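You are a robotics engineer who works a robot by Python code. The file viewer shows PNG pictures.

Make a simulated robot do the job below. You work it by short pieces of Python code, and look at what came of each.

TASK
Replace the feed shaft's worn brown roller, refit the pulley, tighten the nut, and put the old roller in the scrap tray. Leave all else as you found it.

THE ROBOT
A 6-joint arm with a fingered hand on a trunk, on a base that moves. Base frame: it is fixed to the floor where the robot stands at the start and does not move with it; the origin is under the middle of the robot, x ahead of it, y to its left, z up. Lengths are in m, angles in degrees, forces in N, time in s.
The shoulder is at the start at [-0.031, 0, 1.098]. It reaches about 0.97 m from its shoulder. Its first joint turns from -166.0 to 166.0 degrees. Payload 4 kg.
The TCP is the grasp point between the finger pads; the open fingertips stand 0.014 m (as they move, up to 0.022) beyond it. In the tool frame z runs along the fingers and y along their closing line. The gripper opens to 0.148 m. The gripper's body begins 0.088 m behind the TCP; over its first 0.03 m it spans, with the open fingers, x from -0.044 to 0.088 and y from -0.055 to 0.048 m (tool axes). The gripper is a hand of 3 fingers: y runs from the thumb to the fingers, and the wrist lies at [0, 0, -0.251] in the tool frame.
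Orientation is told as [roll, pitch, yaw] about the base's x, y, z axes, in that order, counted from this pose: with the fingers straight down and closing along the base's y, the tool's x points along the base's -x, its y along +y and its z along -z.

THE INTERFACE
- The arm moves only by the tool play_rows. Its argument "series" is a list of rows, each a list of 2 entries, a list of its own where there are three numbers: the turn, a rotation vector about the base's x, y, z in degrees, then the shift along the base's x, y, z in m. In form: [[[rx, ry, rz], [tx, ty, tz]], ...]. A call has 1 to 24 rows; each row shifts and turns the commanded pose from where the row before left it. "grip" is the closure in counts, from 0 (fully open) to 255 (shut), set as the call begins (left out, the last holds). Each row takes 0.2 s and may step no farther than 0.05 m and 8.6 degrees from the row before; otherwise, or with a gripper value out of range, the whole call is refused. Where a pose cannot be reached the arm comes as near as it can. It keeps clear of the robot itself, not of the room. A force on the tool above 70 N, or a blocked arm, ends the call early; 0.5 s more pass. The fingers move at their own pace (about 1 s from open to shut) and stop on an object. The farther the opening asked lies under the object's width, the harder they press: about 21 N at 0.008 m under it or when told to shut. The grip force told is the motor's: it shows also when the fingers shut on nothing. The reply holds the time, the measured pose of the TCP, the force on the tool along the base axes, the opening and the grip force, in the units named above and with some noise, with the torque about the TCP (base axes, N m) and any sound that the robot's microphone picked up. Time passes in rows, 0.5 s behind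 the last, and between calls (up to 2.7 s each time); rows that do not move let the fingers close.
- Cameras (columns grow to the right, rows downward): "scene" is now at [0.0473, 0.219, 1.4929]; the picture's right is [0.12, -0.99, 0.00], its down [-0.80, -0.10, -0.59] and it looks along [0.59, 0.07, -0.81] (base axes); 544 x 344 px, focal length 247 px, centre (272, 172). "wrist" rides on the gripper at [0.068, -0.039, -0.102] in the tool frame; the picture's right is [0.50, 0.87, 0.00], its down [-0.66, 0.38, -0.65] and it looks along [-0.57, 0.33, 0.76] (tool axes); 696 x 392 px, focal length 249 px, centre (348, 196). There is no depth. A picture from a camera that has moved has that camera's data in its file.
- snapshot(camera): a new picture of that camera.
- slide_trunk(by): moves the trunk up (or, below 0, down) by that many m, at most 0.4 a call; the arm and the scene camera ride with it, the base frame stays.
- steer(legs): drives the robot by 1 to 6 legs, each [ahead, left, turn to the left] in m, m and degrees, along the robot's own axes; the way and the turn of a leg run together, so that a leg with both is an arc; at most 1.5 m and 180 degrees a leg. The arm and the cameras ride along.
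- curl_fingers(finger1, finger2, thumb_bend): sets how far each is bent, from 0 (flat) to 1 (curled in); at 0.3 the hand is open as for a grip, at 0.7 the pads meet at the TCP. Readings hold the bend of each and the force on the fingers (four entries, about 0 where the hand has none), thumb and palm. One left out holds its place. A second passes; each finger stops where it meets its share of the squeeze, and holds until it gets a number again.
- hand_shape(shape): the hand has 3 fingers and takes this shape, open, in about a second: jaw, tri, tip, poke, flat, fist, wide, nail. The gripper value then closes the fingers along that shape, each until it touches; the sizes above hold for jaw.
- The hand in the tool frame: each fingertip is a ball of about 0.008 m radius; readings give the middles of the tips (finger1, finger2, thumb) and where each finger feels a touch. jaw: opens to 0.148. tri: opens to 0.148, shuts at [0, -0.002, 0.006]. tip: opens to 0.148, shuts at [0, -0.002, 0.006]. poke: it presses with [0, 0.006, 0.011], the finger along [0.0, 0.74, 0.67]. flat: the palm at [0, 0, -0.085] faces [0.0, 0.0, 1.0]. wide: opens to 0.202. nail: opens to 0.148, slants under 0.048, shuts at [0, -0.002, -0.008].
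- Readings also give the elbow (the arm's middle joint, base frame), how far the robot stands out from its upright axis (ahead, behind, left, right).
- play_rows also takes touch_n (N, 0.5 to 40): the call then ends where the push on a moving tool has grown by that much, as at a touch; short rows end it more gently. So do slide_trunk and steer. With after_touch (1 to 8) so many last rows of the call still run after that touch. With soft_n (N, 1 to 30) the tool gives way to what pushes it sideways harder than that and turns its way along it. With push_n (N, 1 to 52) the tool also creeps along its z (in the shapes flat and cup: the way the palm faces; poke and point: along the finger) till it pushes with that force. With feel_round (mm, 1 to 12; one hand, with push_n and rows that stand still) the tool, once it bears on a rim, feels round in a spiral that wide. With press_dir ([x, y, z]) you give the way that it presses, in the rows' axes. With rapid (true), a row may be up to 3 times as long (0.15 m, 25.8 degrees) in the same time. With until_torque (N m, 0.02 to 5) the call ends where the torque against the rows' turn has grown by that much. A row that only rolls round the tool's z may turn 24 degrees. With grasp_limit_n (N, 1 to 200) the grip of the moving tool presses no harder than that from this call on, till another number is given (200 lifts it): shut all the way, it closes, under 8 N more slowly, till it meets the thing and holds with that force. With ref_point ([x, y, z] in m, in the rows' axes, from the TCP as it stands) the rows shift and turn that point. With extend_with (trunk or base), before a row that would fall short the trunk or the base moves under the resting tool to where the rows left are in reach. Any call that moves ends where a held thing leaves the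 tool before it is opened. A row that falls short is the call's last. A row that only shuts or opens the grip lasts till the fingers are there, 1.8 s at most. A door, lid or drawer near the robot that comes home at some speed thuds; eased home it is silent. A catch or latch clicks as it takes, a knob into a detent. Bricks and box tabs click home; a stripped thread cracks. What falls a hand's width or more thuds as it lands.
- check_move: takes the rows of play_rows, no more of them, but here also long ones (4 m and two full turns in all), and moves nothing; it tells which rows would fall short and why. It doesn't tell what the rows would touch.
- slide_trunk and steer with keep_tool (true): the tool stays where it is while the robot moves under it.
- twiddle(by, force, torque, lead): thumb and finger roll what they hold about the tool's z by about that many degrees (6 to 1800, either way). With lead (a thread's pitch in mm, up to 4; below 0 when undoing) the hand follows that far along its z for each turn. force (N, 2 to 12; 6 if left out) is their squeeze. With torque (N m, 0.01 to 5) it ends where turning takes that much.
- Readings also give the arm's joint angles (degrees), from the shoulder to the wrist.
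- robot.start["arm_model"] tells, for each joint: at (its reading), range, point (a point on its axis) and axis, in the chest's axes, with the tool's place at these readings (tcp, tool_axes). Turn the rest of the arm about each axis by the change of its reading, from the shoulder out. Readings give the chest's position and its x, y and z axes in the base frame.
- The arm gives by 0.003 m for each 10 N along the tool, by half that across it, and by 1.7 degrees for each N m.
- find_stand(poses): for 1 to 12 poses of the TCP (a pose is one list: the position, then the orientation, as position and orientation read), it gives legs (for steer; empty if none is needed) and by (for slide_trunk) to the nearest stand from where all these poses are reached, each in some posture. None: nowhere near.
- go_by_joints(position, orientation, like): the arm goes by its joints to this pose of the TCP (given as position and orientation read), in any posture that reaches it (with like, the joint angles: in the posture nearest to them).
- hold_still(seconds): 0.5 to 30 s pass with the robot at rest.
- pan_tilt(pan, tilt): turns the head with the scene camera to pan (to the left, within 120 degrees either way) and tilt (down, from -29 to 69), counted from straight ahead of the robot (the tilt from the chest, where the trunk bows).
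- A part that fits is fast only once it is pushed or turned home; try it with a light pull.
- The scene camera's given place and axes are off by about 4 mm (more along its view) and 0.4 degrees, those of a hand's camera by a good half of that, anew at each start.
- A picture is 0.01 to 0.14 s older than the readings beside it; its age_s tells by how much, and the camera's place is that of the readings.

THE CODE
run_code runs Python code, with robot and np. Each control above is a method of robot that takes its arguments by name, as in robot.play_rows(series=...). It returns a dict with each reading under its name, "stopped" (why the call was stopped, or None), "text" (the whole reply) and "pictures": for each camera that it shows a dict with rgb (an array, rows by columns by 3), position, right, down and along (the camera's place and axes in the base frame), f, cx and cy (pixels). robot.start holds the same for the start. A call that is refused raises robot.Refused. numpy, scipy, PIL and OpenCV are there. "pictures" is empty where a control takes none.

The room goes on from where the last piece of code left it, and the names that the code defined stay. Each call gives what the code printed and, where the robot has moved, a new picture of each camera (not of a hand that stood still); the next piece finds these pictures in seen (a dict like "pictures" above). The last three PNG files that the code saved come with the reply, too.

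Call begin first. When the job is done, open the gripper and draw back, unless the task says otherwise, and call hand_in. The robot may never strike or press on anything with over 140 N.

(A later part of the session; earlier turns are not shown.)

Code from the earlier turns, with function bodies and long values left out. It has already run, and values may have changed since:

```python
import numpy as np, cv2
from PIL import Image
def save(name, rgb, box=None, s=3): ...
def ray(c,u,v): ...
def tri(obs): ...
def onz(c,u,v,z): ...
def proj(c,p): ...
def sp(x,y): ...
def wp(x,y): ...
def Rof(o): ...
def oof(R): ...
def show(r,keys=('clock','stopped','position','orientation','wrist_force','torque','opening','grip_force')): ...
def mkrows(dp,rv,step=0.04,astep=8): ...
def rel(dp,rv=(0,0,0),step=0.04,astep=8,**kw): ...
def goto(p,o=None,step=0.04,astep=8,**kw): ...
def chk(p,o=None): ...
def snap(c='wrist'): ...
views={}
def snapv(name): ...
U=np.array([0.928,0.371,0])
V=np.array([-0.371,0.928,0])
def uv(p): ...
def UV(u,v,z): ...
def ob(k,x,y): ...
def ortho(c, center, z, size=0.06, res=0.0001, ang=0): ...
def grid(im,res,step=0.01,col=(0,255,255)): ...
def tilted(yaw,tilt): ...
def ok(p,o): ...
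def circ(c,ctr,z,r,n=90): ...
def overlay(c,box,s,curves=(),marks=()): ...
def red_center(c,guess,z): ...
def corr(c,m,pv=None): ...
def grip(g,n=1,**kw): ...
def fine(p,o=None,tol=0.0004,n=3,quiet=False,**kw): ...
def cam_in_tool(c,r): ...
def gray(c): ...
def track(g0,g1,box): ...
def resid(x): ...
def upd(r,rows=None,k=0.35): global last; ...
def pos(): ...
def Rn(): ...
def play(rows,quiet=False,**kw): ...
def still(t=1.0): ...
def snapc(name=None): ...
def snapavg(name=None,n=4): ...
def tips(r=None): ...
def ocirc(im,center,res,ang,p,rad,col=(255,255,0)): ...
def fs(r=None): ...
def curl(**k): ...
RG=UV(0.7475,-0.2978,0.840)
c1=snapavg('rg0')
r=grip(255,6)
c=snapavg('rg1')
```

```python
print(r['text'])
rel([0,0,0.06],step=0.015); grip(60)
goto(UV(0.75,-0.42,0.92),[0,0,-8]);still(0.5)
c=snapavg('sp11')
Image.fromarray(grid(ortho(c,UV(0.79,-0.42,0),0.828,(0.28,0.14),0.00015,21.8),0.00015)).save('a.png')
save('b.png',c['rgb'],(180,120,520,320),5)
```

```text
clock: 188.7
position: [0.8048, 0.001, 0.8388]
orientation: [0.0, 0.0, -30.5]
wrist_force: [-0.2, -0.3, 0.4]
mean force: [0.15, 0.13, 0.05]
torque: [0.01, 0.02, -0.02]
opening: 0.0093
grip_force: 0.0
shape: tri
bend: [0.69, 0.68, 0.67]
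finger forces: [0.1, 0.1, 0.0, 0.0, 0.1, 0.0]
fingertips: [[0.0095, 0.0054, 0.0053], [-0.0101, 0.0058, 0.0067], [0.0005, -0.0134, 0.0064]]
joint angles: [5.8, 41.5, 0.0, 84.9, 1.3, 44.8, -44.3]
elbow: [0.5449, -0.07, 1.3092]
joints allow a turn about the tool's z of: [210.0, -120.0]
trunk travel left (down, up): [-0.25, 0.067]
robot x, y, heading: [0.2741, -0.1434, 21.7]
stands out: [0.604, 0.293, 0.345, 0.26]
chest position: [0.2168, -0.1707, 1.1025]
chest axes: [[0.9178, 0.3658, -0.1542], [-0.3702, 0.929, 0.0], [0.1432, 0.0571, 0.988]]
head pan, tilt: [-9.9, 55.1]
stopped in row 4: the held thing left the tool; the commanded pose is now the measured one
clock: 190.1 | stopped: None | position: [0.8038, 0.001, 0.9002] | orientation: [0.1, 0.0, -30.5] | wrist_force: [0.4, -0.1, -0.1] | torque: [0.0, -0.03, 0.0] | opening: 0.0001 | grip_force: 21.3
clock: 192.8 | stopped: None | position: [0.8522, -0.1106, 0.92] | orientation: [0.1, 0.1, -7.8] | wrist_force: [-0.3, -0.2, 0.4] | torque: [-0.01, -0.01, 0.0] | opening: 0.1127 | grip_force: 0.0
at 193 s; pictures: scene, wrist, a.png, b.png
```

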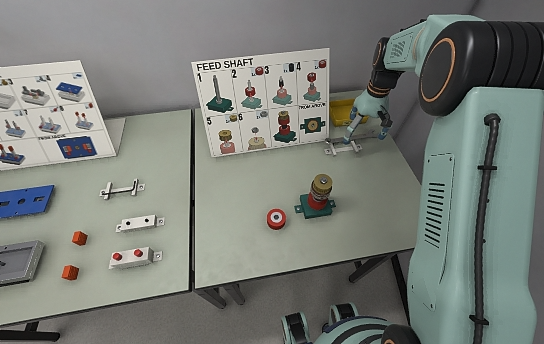

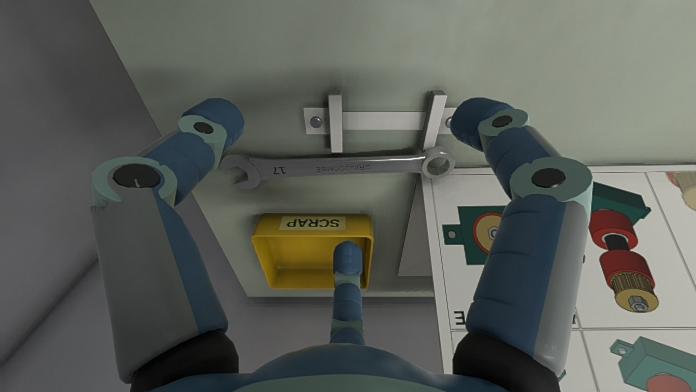

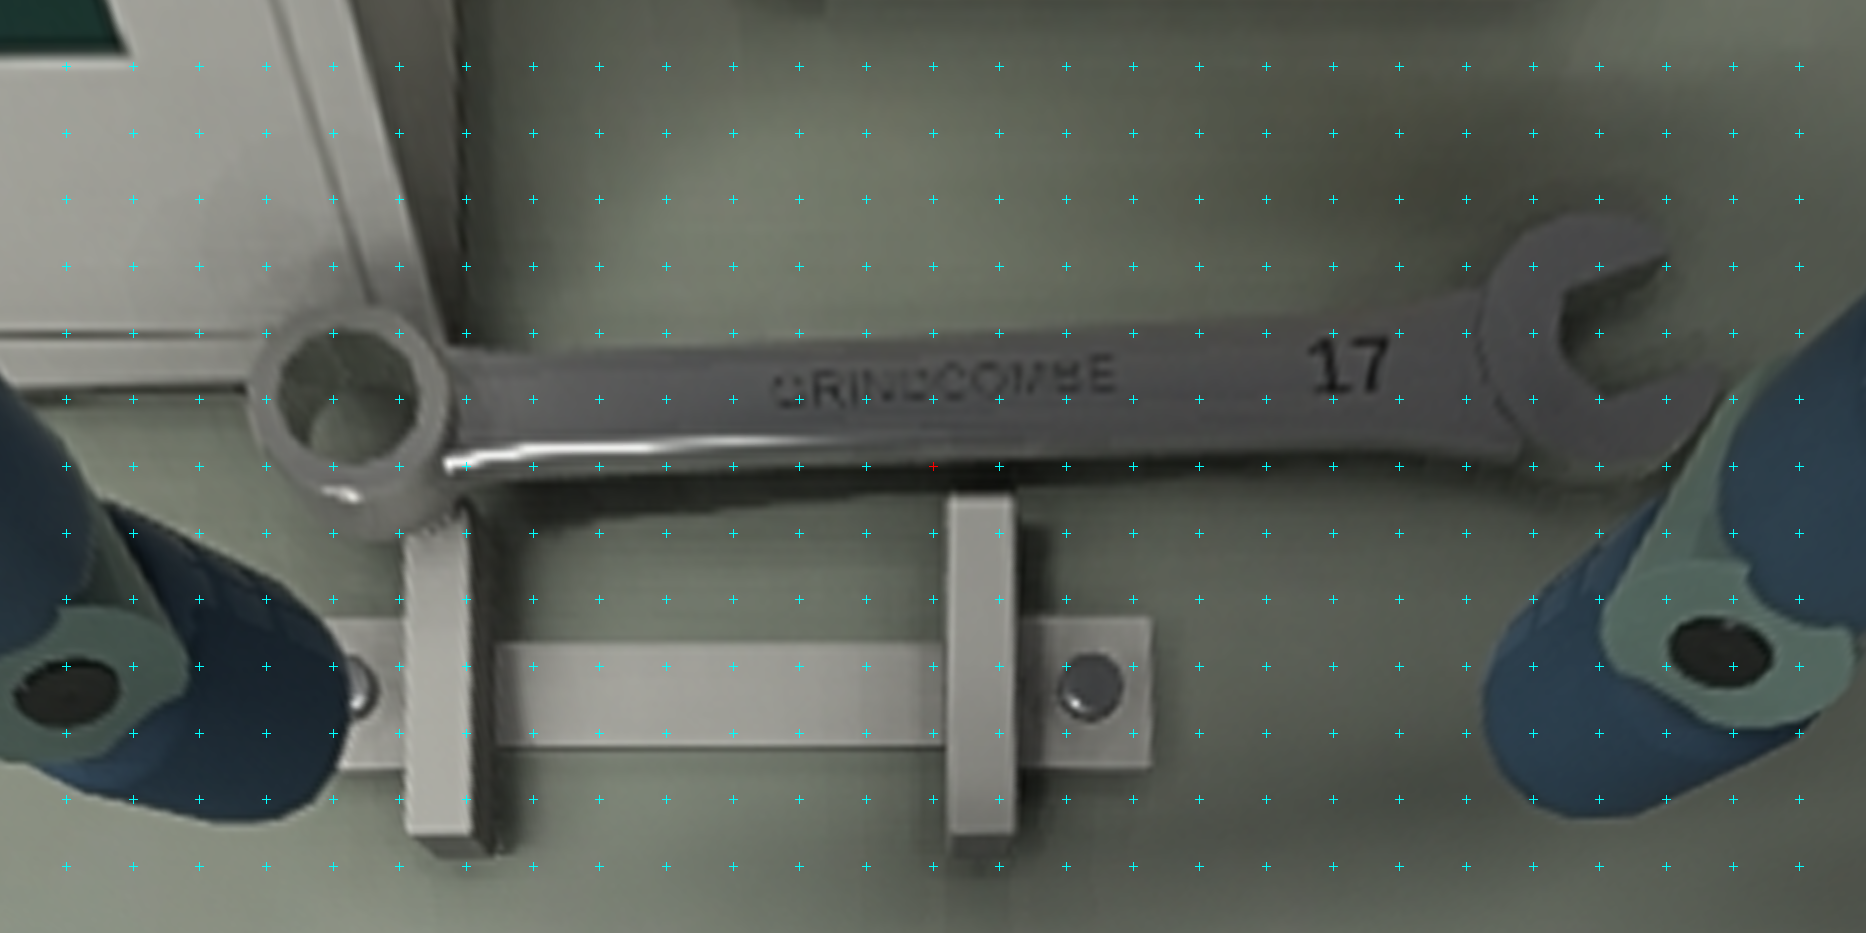

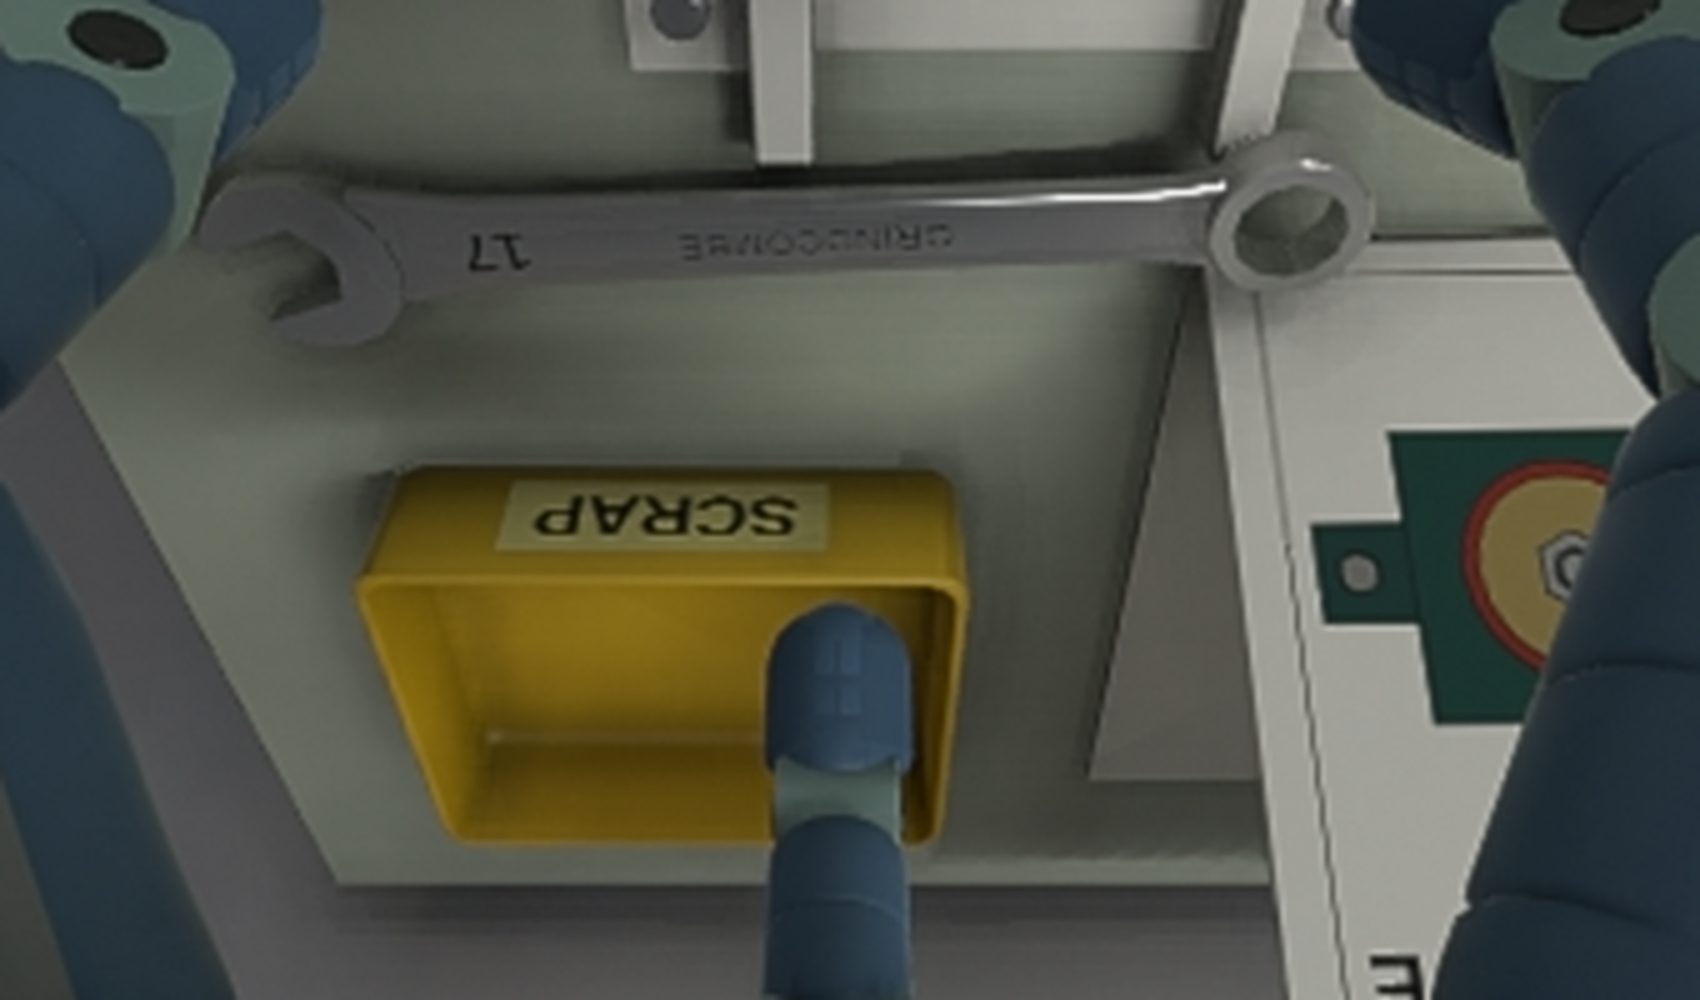

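```python
upd(robot.hand_shape(shape='jaw'));grip(150)
goto(UV(0.806,-0.447,0.90),[0,0,-66]);goto(UV(0.806,-0.447,0.87),[0,0,-66],step=0.01);still(0.5)
c=snapavg('sp12')
def oplook(k,ctr,z,size=(0.26,0.09),res=0.00014,ang=21.8): return grid(ortho(views[k],ctr,z,size,res,ang),res)
cc=UV(0.80,-0.43,0)
Image.fromarray(np.vstack([oplook('sp11',cc,0.834),oplook('sp12',cc,0.834)])).save('a.png')
```

```text
clock: 198.6 | stopped: None | position: [0.9145, -0.1163, 0.9002] | orientation: [-0.3, 0.0, -66.2] | wrist_force: [-0.3, -0.1, -0.1] | torque: [-0.04, 0.01, -0.03] | opening: 0.0612 | grip_force: 0.0
clock: 199.7 | stopped: None | position: [0.9138, -0.1164, 0.8703] | orientation: [-0.3, 0.0, -66.0] | wrist_force: [-0.1, 0.9, 0.5] | torque: [-0.03, 0.02, 0.03] | opening: 0.0612 | grip_force: 0.0
at 200 s; pictures: scene, wrist, a.png
```

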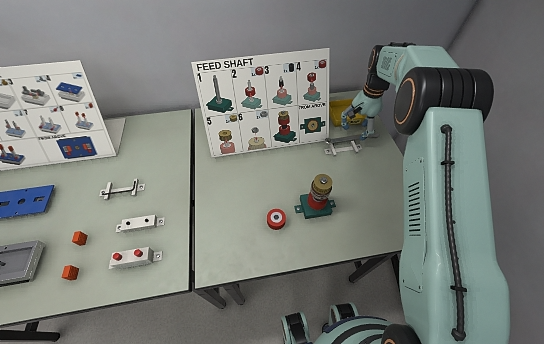

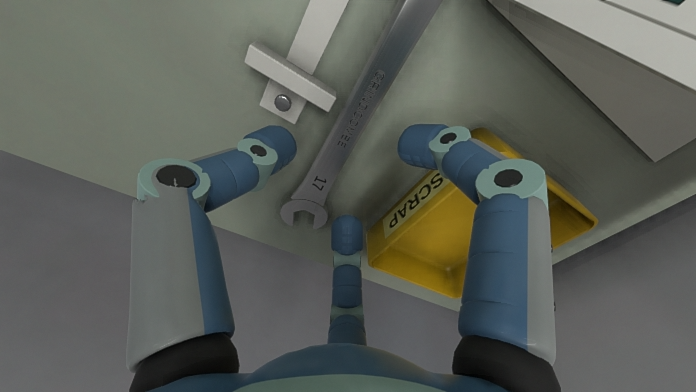

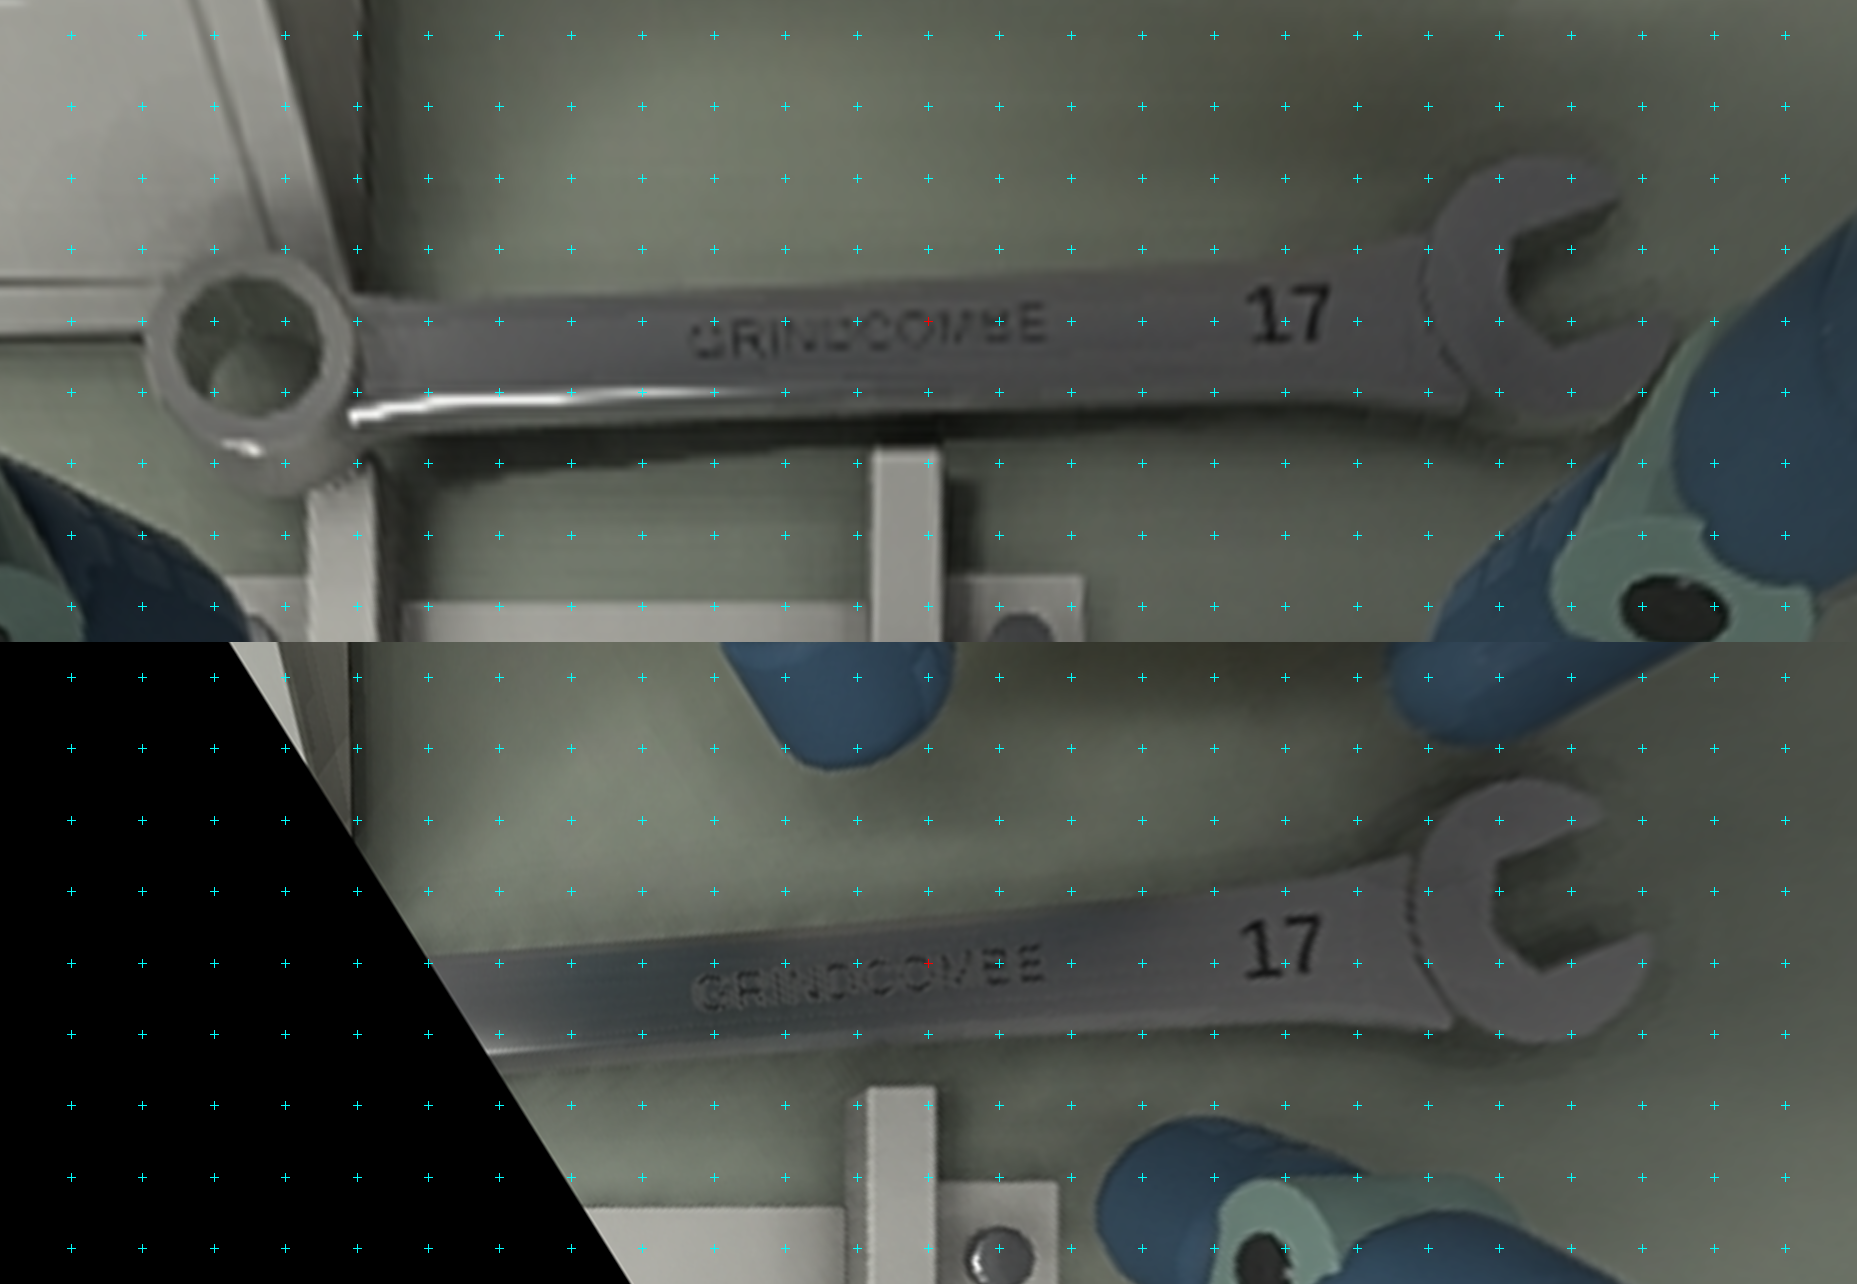

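```python
def unortho(k,ctr,z,x,y,size=(0.26,0.09),res=0.00014,ang=21.8):
    w,h=int(size[0]/res),int(size[1]/res);a=np.radians(ang);up=np.array([np.cos(a),np.sin(a),0]);rt=np.array([np.sin(a),-np.cos(a),0])
    p=np.array([ctr[0],ctr[1],z])+(x-w/2)*res*rt-(y-h/2)*res*up
    return (views[k],*proj(views[k],p))
for n,a,b in [('G',(708,343),(711,349)),('E',(1030,322),(1028,321)),('17',(1288,314),(1282,304)),('thr',(1555,348),(1542,328)),('tip',(1621,200),(1603,175)),('rest',(941,450),(935,446))]:
    p,e=tri([unortho('sp11',cc,0.834,*a),unortho('sp12',cc,0.834,*b)]);print(n,np.round([p@U,p@V,p[2]],4),e)
```

```text
G [ 0.7947 -0.3988  0.8358] [0. 0.]
E [ 0.7993 -0.4437  0.8335] [0.0001 0.0001]
17 [ 0.8021 -0.4808  0.8313] [0.0002 0.0002]
thr [ 0.7992 -0.5203  0.8287] [0.0003 0.0003]
tip [ 0.822  -0.5309  0.8269] [0.0004 0.0004]
rest [ 0.7819 -0.4312  0.8323] [0.0002 0.0002]
at 200 s; pictures: none, as the robot has not moved
```

```python
grip(170,2);fs()
YW=-63.0
G2=UV(0.7993,-0.447,0.8368)+Rof([0,0,YW])[:,1]*0.010
goto(G2+[0,0,0.015],[0,0,YW],step=0.01)
r=goto(G2,[0,0,YW],step=0.002,touch_n=2.5);fs()
c1=snapavg('g20')
r=grip(255,8,grasp_limit_n=7);show(r);fs()
r=still(1.0);fs()
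c=snapavg('g21')
def pair(a,b,box=(230,0,560,300),s=3,name='a.png'):
    save(name,np.hstack([np.array(x['rgb'])[box[1]:box[3],box[0]:box[2]] for x in(a,b)]),None,s)
pair(c1,c)
```

```text
tips [[0.0278, 0.016, 0.0062], [-0.0269, 0.0163, 0.0059], [-0.0002, -0.0318, 0.0059]] ff [0.0, 0.0, 0.0, 0.0, 0.0, 0.0] touch None open 0.0467 gf 0.1
clock: 202.2 | stopped: None | position: [0.917, -0.1142, 0.8517] | orientation: [0.1, -0.2, -63.2] | wrist_force: [0.1, 0.7, 0.8] | torque: [0.0, 0.0, 0.0] | opening: 0.0472 | grip_force: 0.1
clock: 204.1 | stopped: None | position: [0.9166, -0.1139, 0.8361] | orientation: [0.1, -0.2, -63.2] | wrist_force: [-0.1, 0.4, -0.2] | torque: [-0.04, 0.03, 0.01] | opening: 0.0472 | grip_force: 0.1
tips [[0.0285, 0.0158, 0.0064], [-0.0275, 0.0167, 0.0062], [-0.0002, -0.0318, 0.0059]] ff [0.0, 0.0, 0.0, 0.0, 0.0, 0.0] touch None open 0.0472 gf 0.1
clock: 206.5 | stopped: None | position: [0.9167, -0.114, 0.8358] | orientation: [0.1, -0.2, -63.2] | wrist_force: [0.6, -1.0, 0.3] | torque: [-0.03, -0.02, 0.03] | opening: 0.0177 | grip_force: 6.9
tips [[0.0076, 0.0047, 0.0049], [-0.0064, 0.005, 0.0054], [0.0002, -0.0238, 0.0063]] ff [6.0, 7.1, 0.1, 0.1, 7.6, 0.0] touch [[0.0042, 0.0023, 0.0047], [-0.0032, 0.002, 0.0051], [-0.0002, -0.0187, 0.0061]] open 0.0177 gf 6.9
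tips [[0.0076, 0.0047, 0.0049], [-0.0064, 0.005, 0.0054], [0.0002, -0.0238, 0.0063]] ff [5.6, 7.2, 0.0, 0.0, 7.9, 0.1] touch [[0.0038, 0.003, 0.0052], [-0.0041, 0.0011, 0.005], [-0.0006, -0.0196, 0.0054]] open 0.0176 gf 7.3
at 208 s; pictures: scene, wrist, a.png
```

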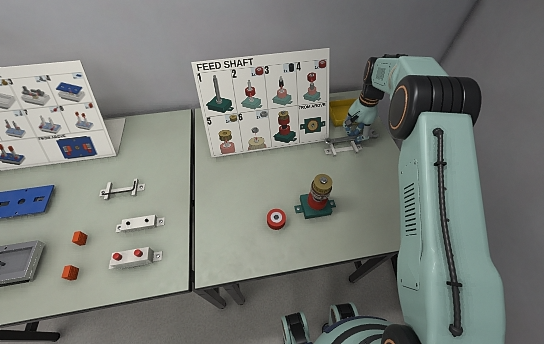

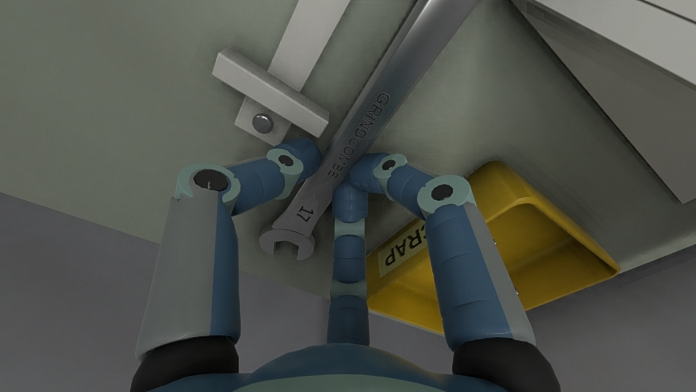

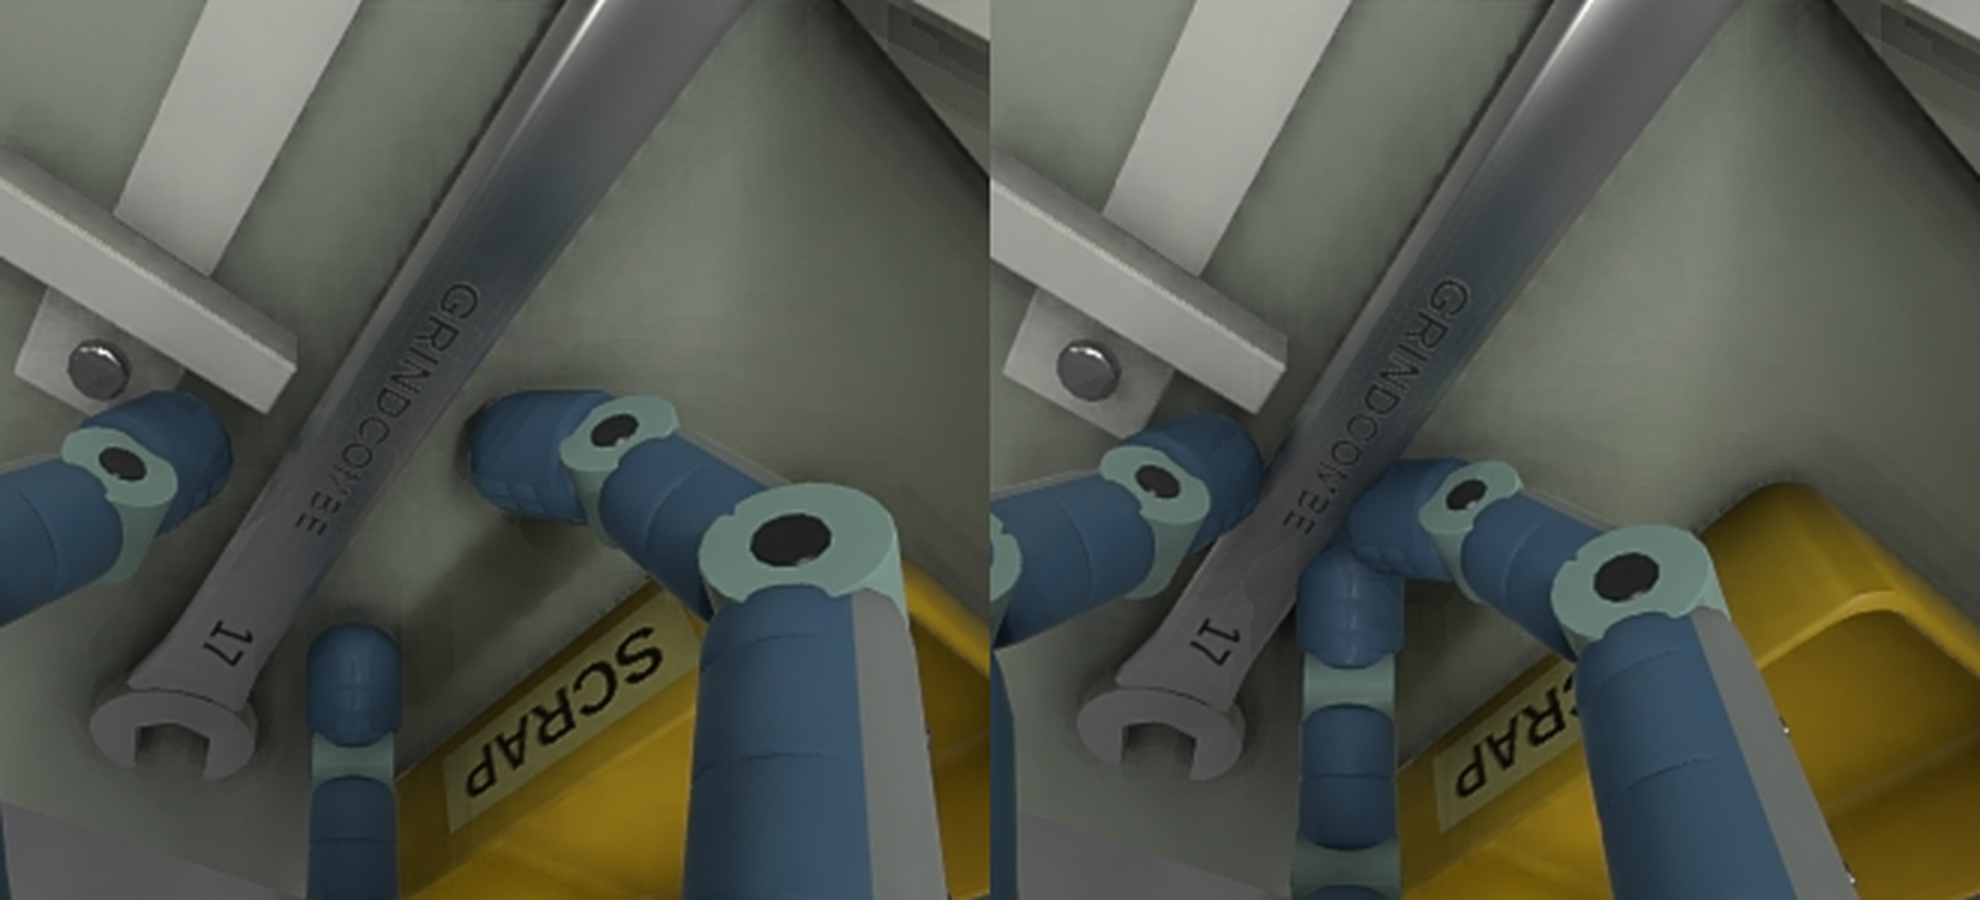

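```python
r=grip(255,6,grasp_limit_n=13);fs()
c1=snapavg('g22')
r=rel([0,0,0.012],step=0.002);fs()
r=still(1.5);show(r);print(r.get('mean force'));fs()
c=snapavg('g23');pair(c1,c)
```

```text
tips [[0.0054, 0.0058, 0.0047], [-0.006, 0.005, 0.0053], [0.0002, -0.0238, 0.0063]] ff [10.6, 12.4, 0.1, 0.1, 12.9, 0.0] touch [[0.0031, 0.0017, 0.0048], [-0.0027, 0.0018, 0.0047], [-0.0002, -0.0184, 0.0058]] open 0.0177 gf 13.0
clock: 210.4 | stopped: None | position: [0.9177, -0.1151, 0.8473] | orientation: [0.1, -0.2, -63.2] | wrist_force: [0.4, 0.2, -1.7] | torque: [-0.01, -0.04, 0.03] | opening: 0.0179 | grip_force: 12.9
tips [[0.0055, 0.0042, 0.0033], [-0.0054, 0.0037, 0.0049], [0.0002, -0.0238, 0.0063]] ff [10.7, 13.3, 0.0, 0.0, 14.5, 0.1] touch [[0.0035, 0.0004, 0.0047], [-0.0029, 0.001, 0.0045], [0.0005, -0.0189, 0.0061]] open 0.0179 gf 12.9
clock: 211.9 | stopped: None | position: [0.9177, -0.1151, 0.8471] | orientation: [0.1, -0.2, -63.2] | wrist_force: [-0.5, 0.6, -1.5] | torque: [0.04, 0.0, 0.0] | opening: 0.0178 | grip_force: 13.5
[0.11, -0.16, -1.34]
tips [[0.0072, 0.0042, 0.0048], [-0.0054, 0.0037, 0.0049], [0.0002, -0.0238, 0.0063]] ff [10.2, 13.0, 0.1, 0.1, 15.1, 0.0] touch [[0.0032, 0.001, 0.005], [-0.0033, 0.0012, 0.0052], [0.0001, -0.0185, 0.0058]] open 0.0178 gf 13.5
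at 212 s; pictures: scene, wrist, a.png
```

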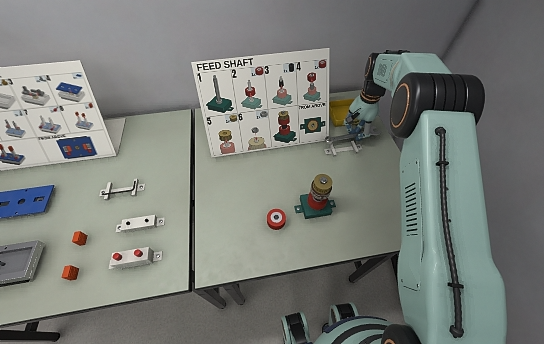

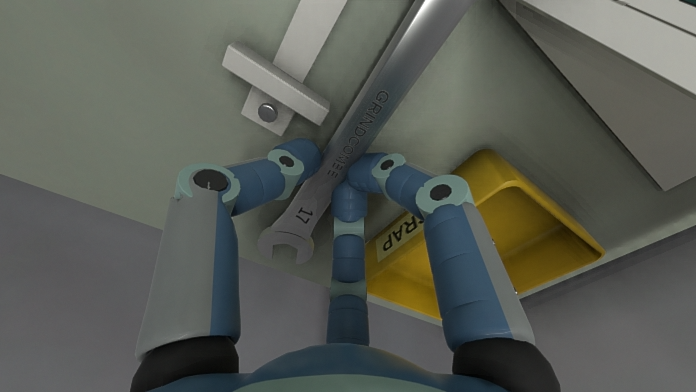

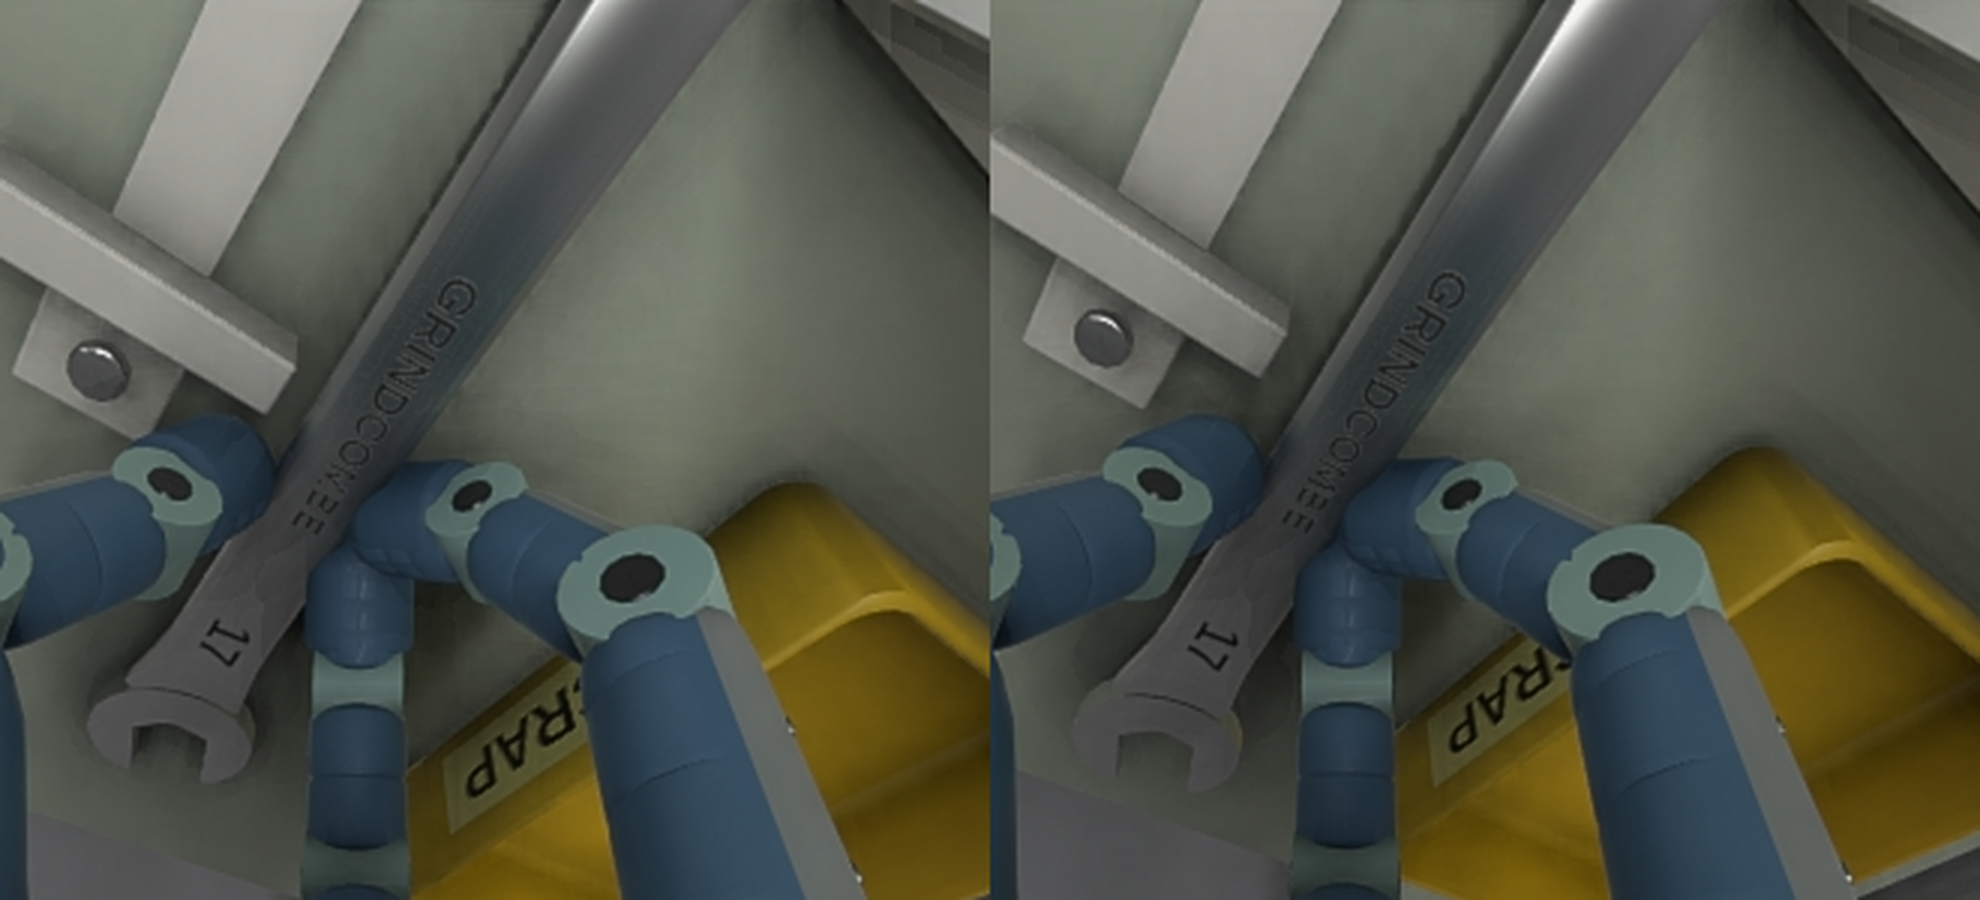

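```python
rel([0,0,0.012],step=0.003)
YW=-68.3
tgt=UV(0.7575,-0.404,0.858)+Rof([0,0,YW])[:,1]*0.0095
goto(tgt,[0,0,YW],step=0.008,astep=1.5);still(0.5);fs()
c=snapavg('g24')
```

```text
clock: 213.0 | stopped: None | position: [0.9154, -0.1146, 0.8593] | orientation: [0.1, -0.2, -63.2] | wrist_force: [0.5, 0.2, -1.6] | torque: [-0.08, 0.01, 0.0] | opening: 0.0177 | grip_force: 12.8
clock: 214.9 | stopped: None | position: [0.8609, -0.0914, 0.8574] | orientation: [0.0, 0.1, -68.2] | wrist_force: [0.3, 0.3, -0.3] | torque: [-0.01, -0.04, 0.0] | opening: 0.0177 | grip_force: 12.9
tips [[0.0071, 0.0033, 0.0049], [-0.0054, 0.0037, 0.0049], [0.0002, -0.0238, 0.0063]] ff [10.6, 13.2, 0.1, 0.0, 16.0, 0.0] touch [[0.0042, 0.0014, 0.0059], [-0.0041, 0.0, 0.005], [0.0002, -0.019, 0.0055]] open 0.0177 gf 13.1
at 215 s; pictures: scene, wrist
```

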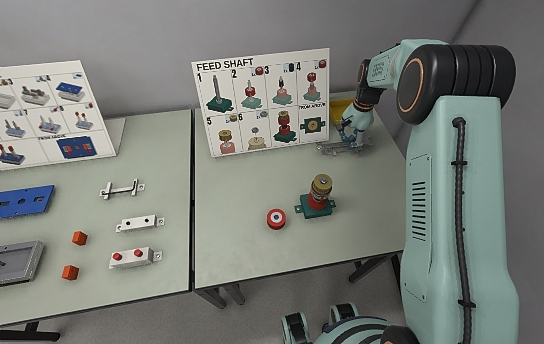

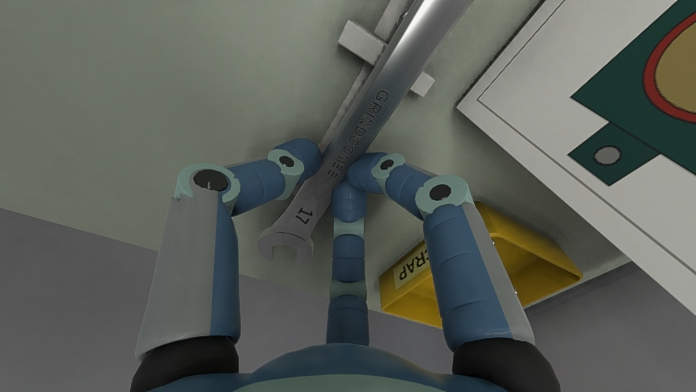

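```python
r=goto(np.r_[tgt[:2],0.8395],step=0.0015,touch_n=2.5);fs()
r=still(0.8);print(r.get('mean force'))
c1=snapavg('g25')
curl(thumb_bend=0.56)
r=rel(U*0.003,step=0.002);fs()
c=snapavg('g26');pair(c1,c)
```

```text
clock: 218.4 | stopped: None | position: [0.863, -0.0907, 0.8412] | orientation: [-0.1, 0.2, -68.2] | wrist_force: [0.1, -0.2, -0.2] | torque: [-0.01, 0.02, 0.01] | opening: 0.0171 | grip_force: 12.9
tips [[0.0071, 0.0033, 0.0049], [-0.0054, 0.0037, 0.0049], [0.0002, -0.0238, 0.0063]] ff [9.9, 12.7, 0.0, 0.0, 15.7, 0.0] touch [[0.0054, 0.0009, 0.0045], [-0.0042, 0.0001, 0.0049], [-0.0003, -0.0188, 0.0063]] open 0.0171 gf 12.9
[-0.2, -0.04, -0.8]
{'thumb_bend': 0.56} [0.72, 0.72, 0.55] [-0.7, -0.5, -0.1]
tips [[0.0072, -0.0028, 0.0039], [-0.0058, -0.0018, 0.0045], [-0.0005, -0.0347, 0.0059]] ff [0.1, 0.0, 0.0, 0.0, 0.5, 0.1] touch [None, None, [-0.0006, -0.0273, 0.0043]] open 0.0189 gf 0.1
clock: 221.3 | stopped: None | position: [0.8645, -0.0895, 0.8391] | orientation: [-0.1, 0.2, -68.2] | wrist_force: [0.5, 0.2, -0.9] | torque: [0.04, 0.0, 0.06] | opening: 0.0179 | grip_force: 0.8
tips [[0.007, -0.002, 0.0033], [-0.0058, -0.0018, 0.0045], [0.0, -0.0331, 0.0033]] ff [0.1, 0.0, 0.0, 0.0, 1.1, 0.0] touch [None, None, [0.0004, -0.0272, 0.0035]] open 0.0179 gf 0.8
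at 221 s; pictures: scene, wrist, a.png
```

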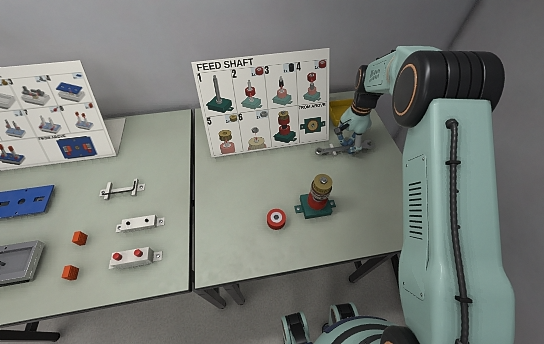

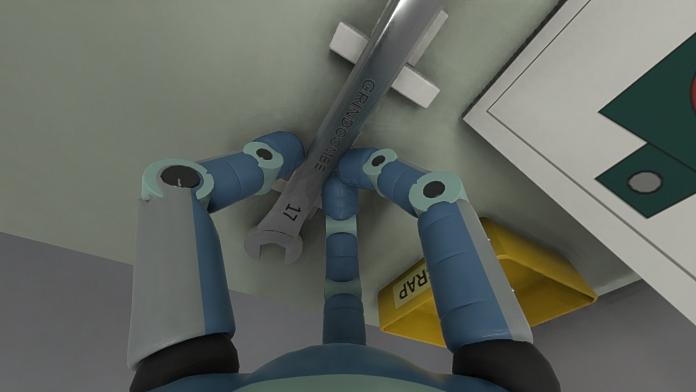

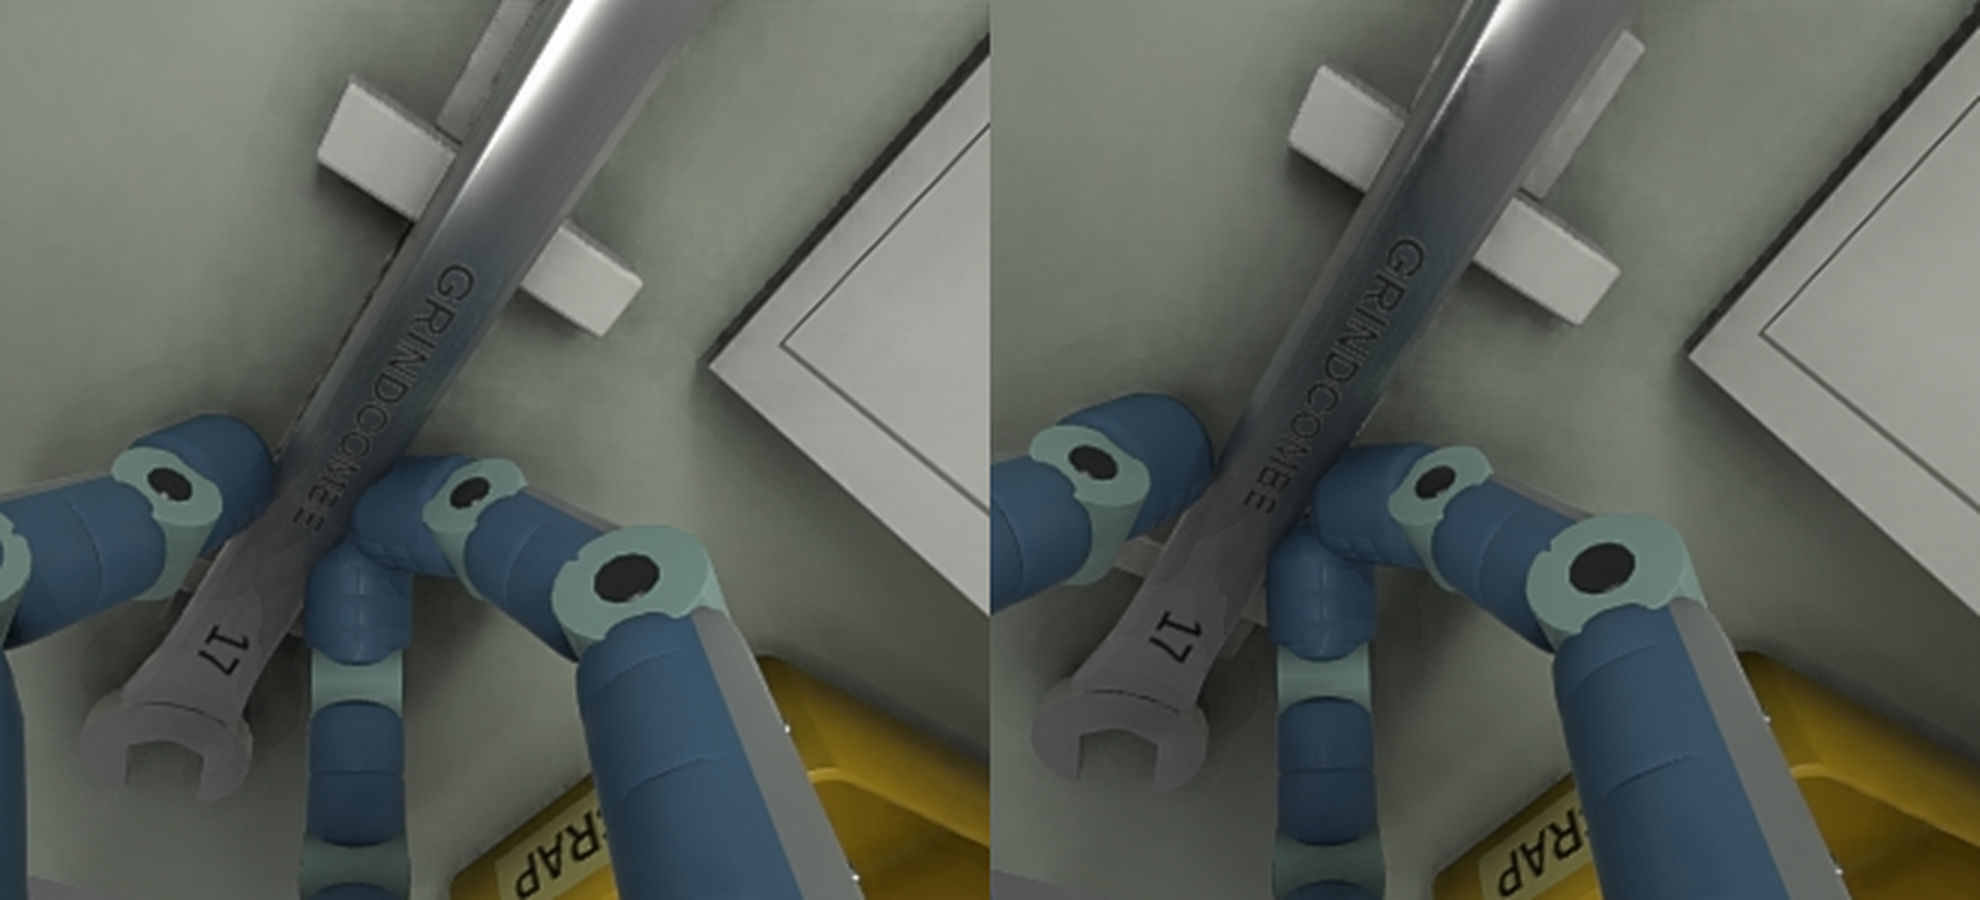

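```python
curl(thumb_bend=0.50)
rel(U*0.003,step=0.002);rel([0,0,0.025],step=0.005)
grip(150,2);grip(178,3);fs()
goto(UV(0.76,-0.385,0.862),[0,0,-68.3],step=0.01);still(0.5)
c=snapavg('g27');cc=UV(0.755,-0.39,0)
im=grid(ortho(c,cc,0.836,(0.24,0.08),0.000125,21.8),0.000125)
for t in tips(): ocirc(im,cc,0.000125,21.8,t,0.0088)
Image.fromarray(im).save('a.png')
```

```text
{'thumb_bend': 0.5} [0.72, 0.72, 0.5] [1.3, -0.2, 0.9]
tips [[0.0061, -0.0026, 0.0032], [-0.0058, -0.0018, 0.0045], [-0.0001, -0.0449, 0.0059]] ff [0.0, 0.0, 0.0, 0.0, 0.0, 0.0] touch None open 0.0284 gf 0.1
clock: 223.0 | stopped: None | position: [0.8677, -0.0883, 0.8402] | orientation: [-0.1, 0.2, -68.2] | wrist_force: [-0.1, -0.4, 0.4] | torque: [0.0, 0.0, -0.01] | opening: 0.0288 | grip_force: 0.0
clock: 224.4 | stopped: None | position: [0.8666, -0.0892, 0.8644] | orientation: [-0.1, 0.2, -68.2] | wrist_force: [0.8, 0.3, 0.8] | torque: [-0.02, 0.01, -0.03] | opening: 0.0288 | grip_force: 0.0
tips [[0.0256, 0.015, 0.0055], [-0.026, 0.0144, 0.0059], [0.0, -0.0303, 0.0051]] ff [0.0, 0.0, 0.1, 0.0, 0.0, 0.0] touch None open 0.0453 gf 0.0
clock: 227.8 | stopped: None | position: [0.8494, -0.0748, 0.8622] | orientation: [-0.1, 0.2, -68.2] | wrist_force: [0.0, 0.2, -0.5] | torque: [-0.01, 0.0, 0.01] | opening: 0.0453 | grip_force: 0.0
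at 228 s; pictures: scene, wrist, a.png
```

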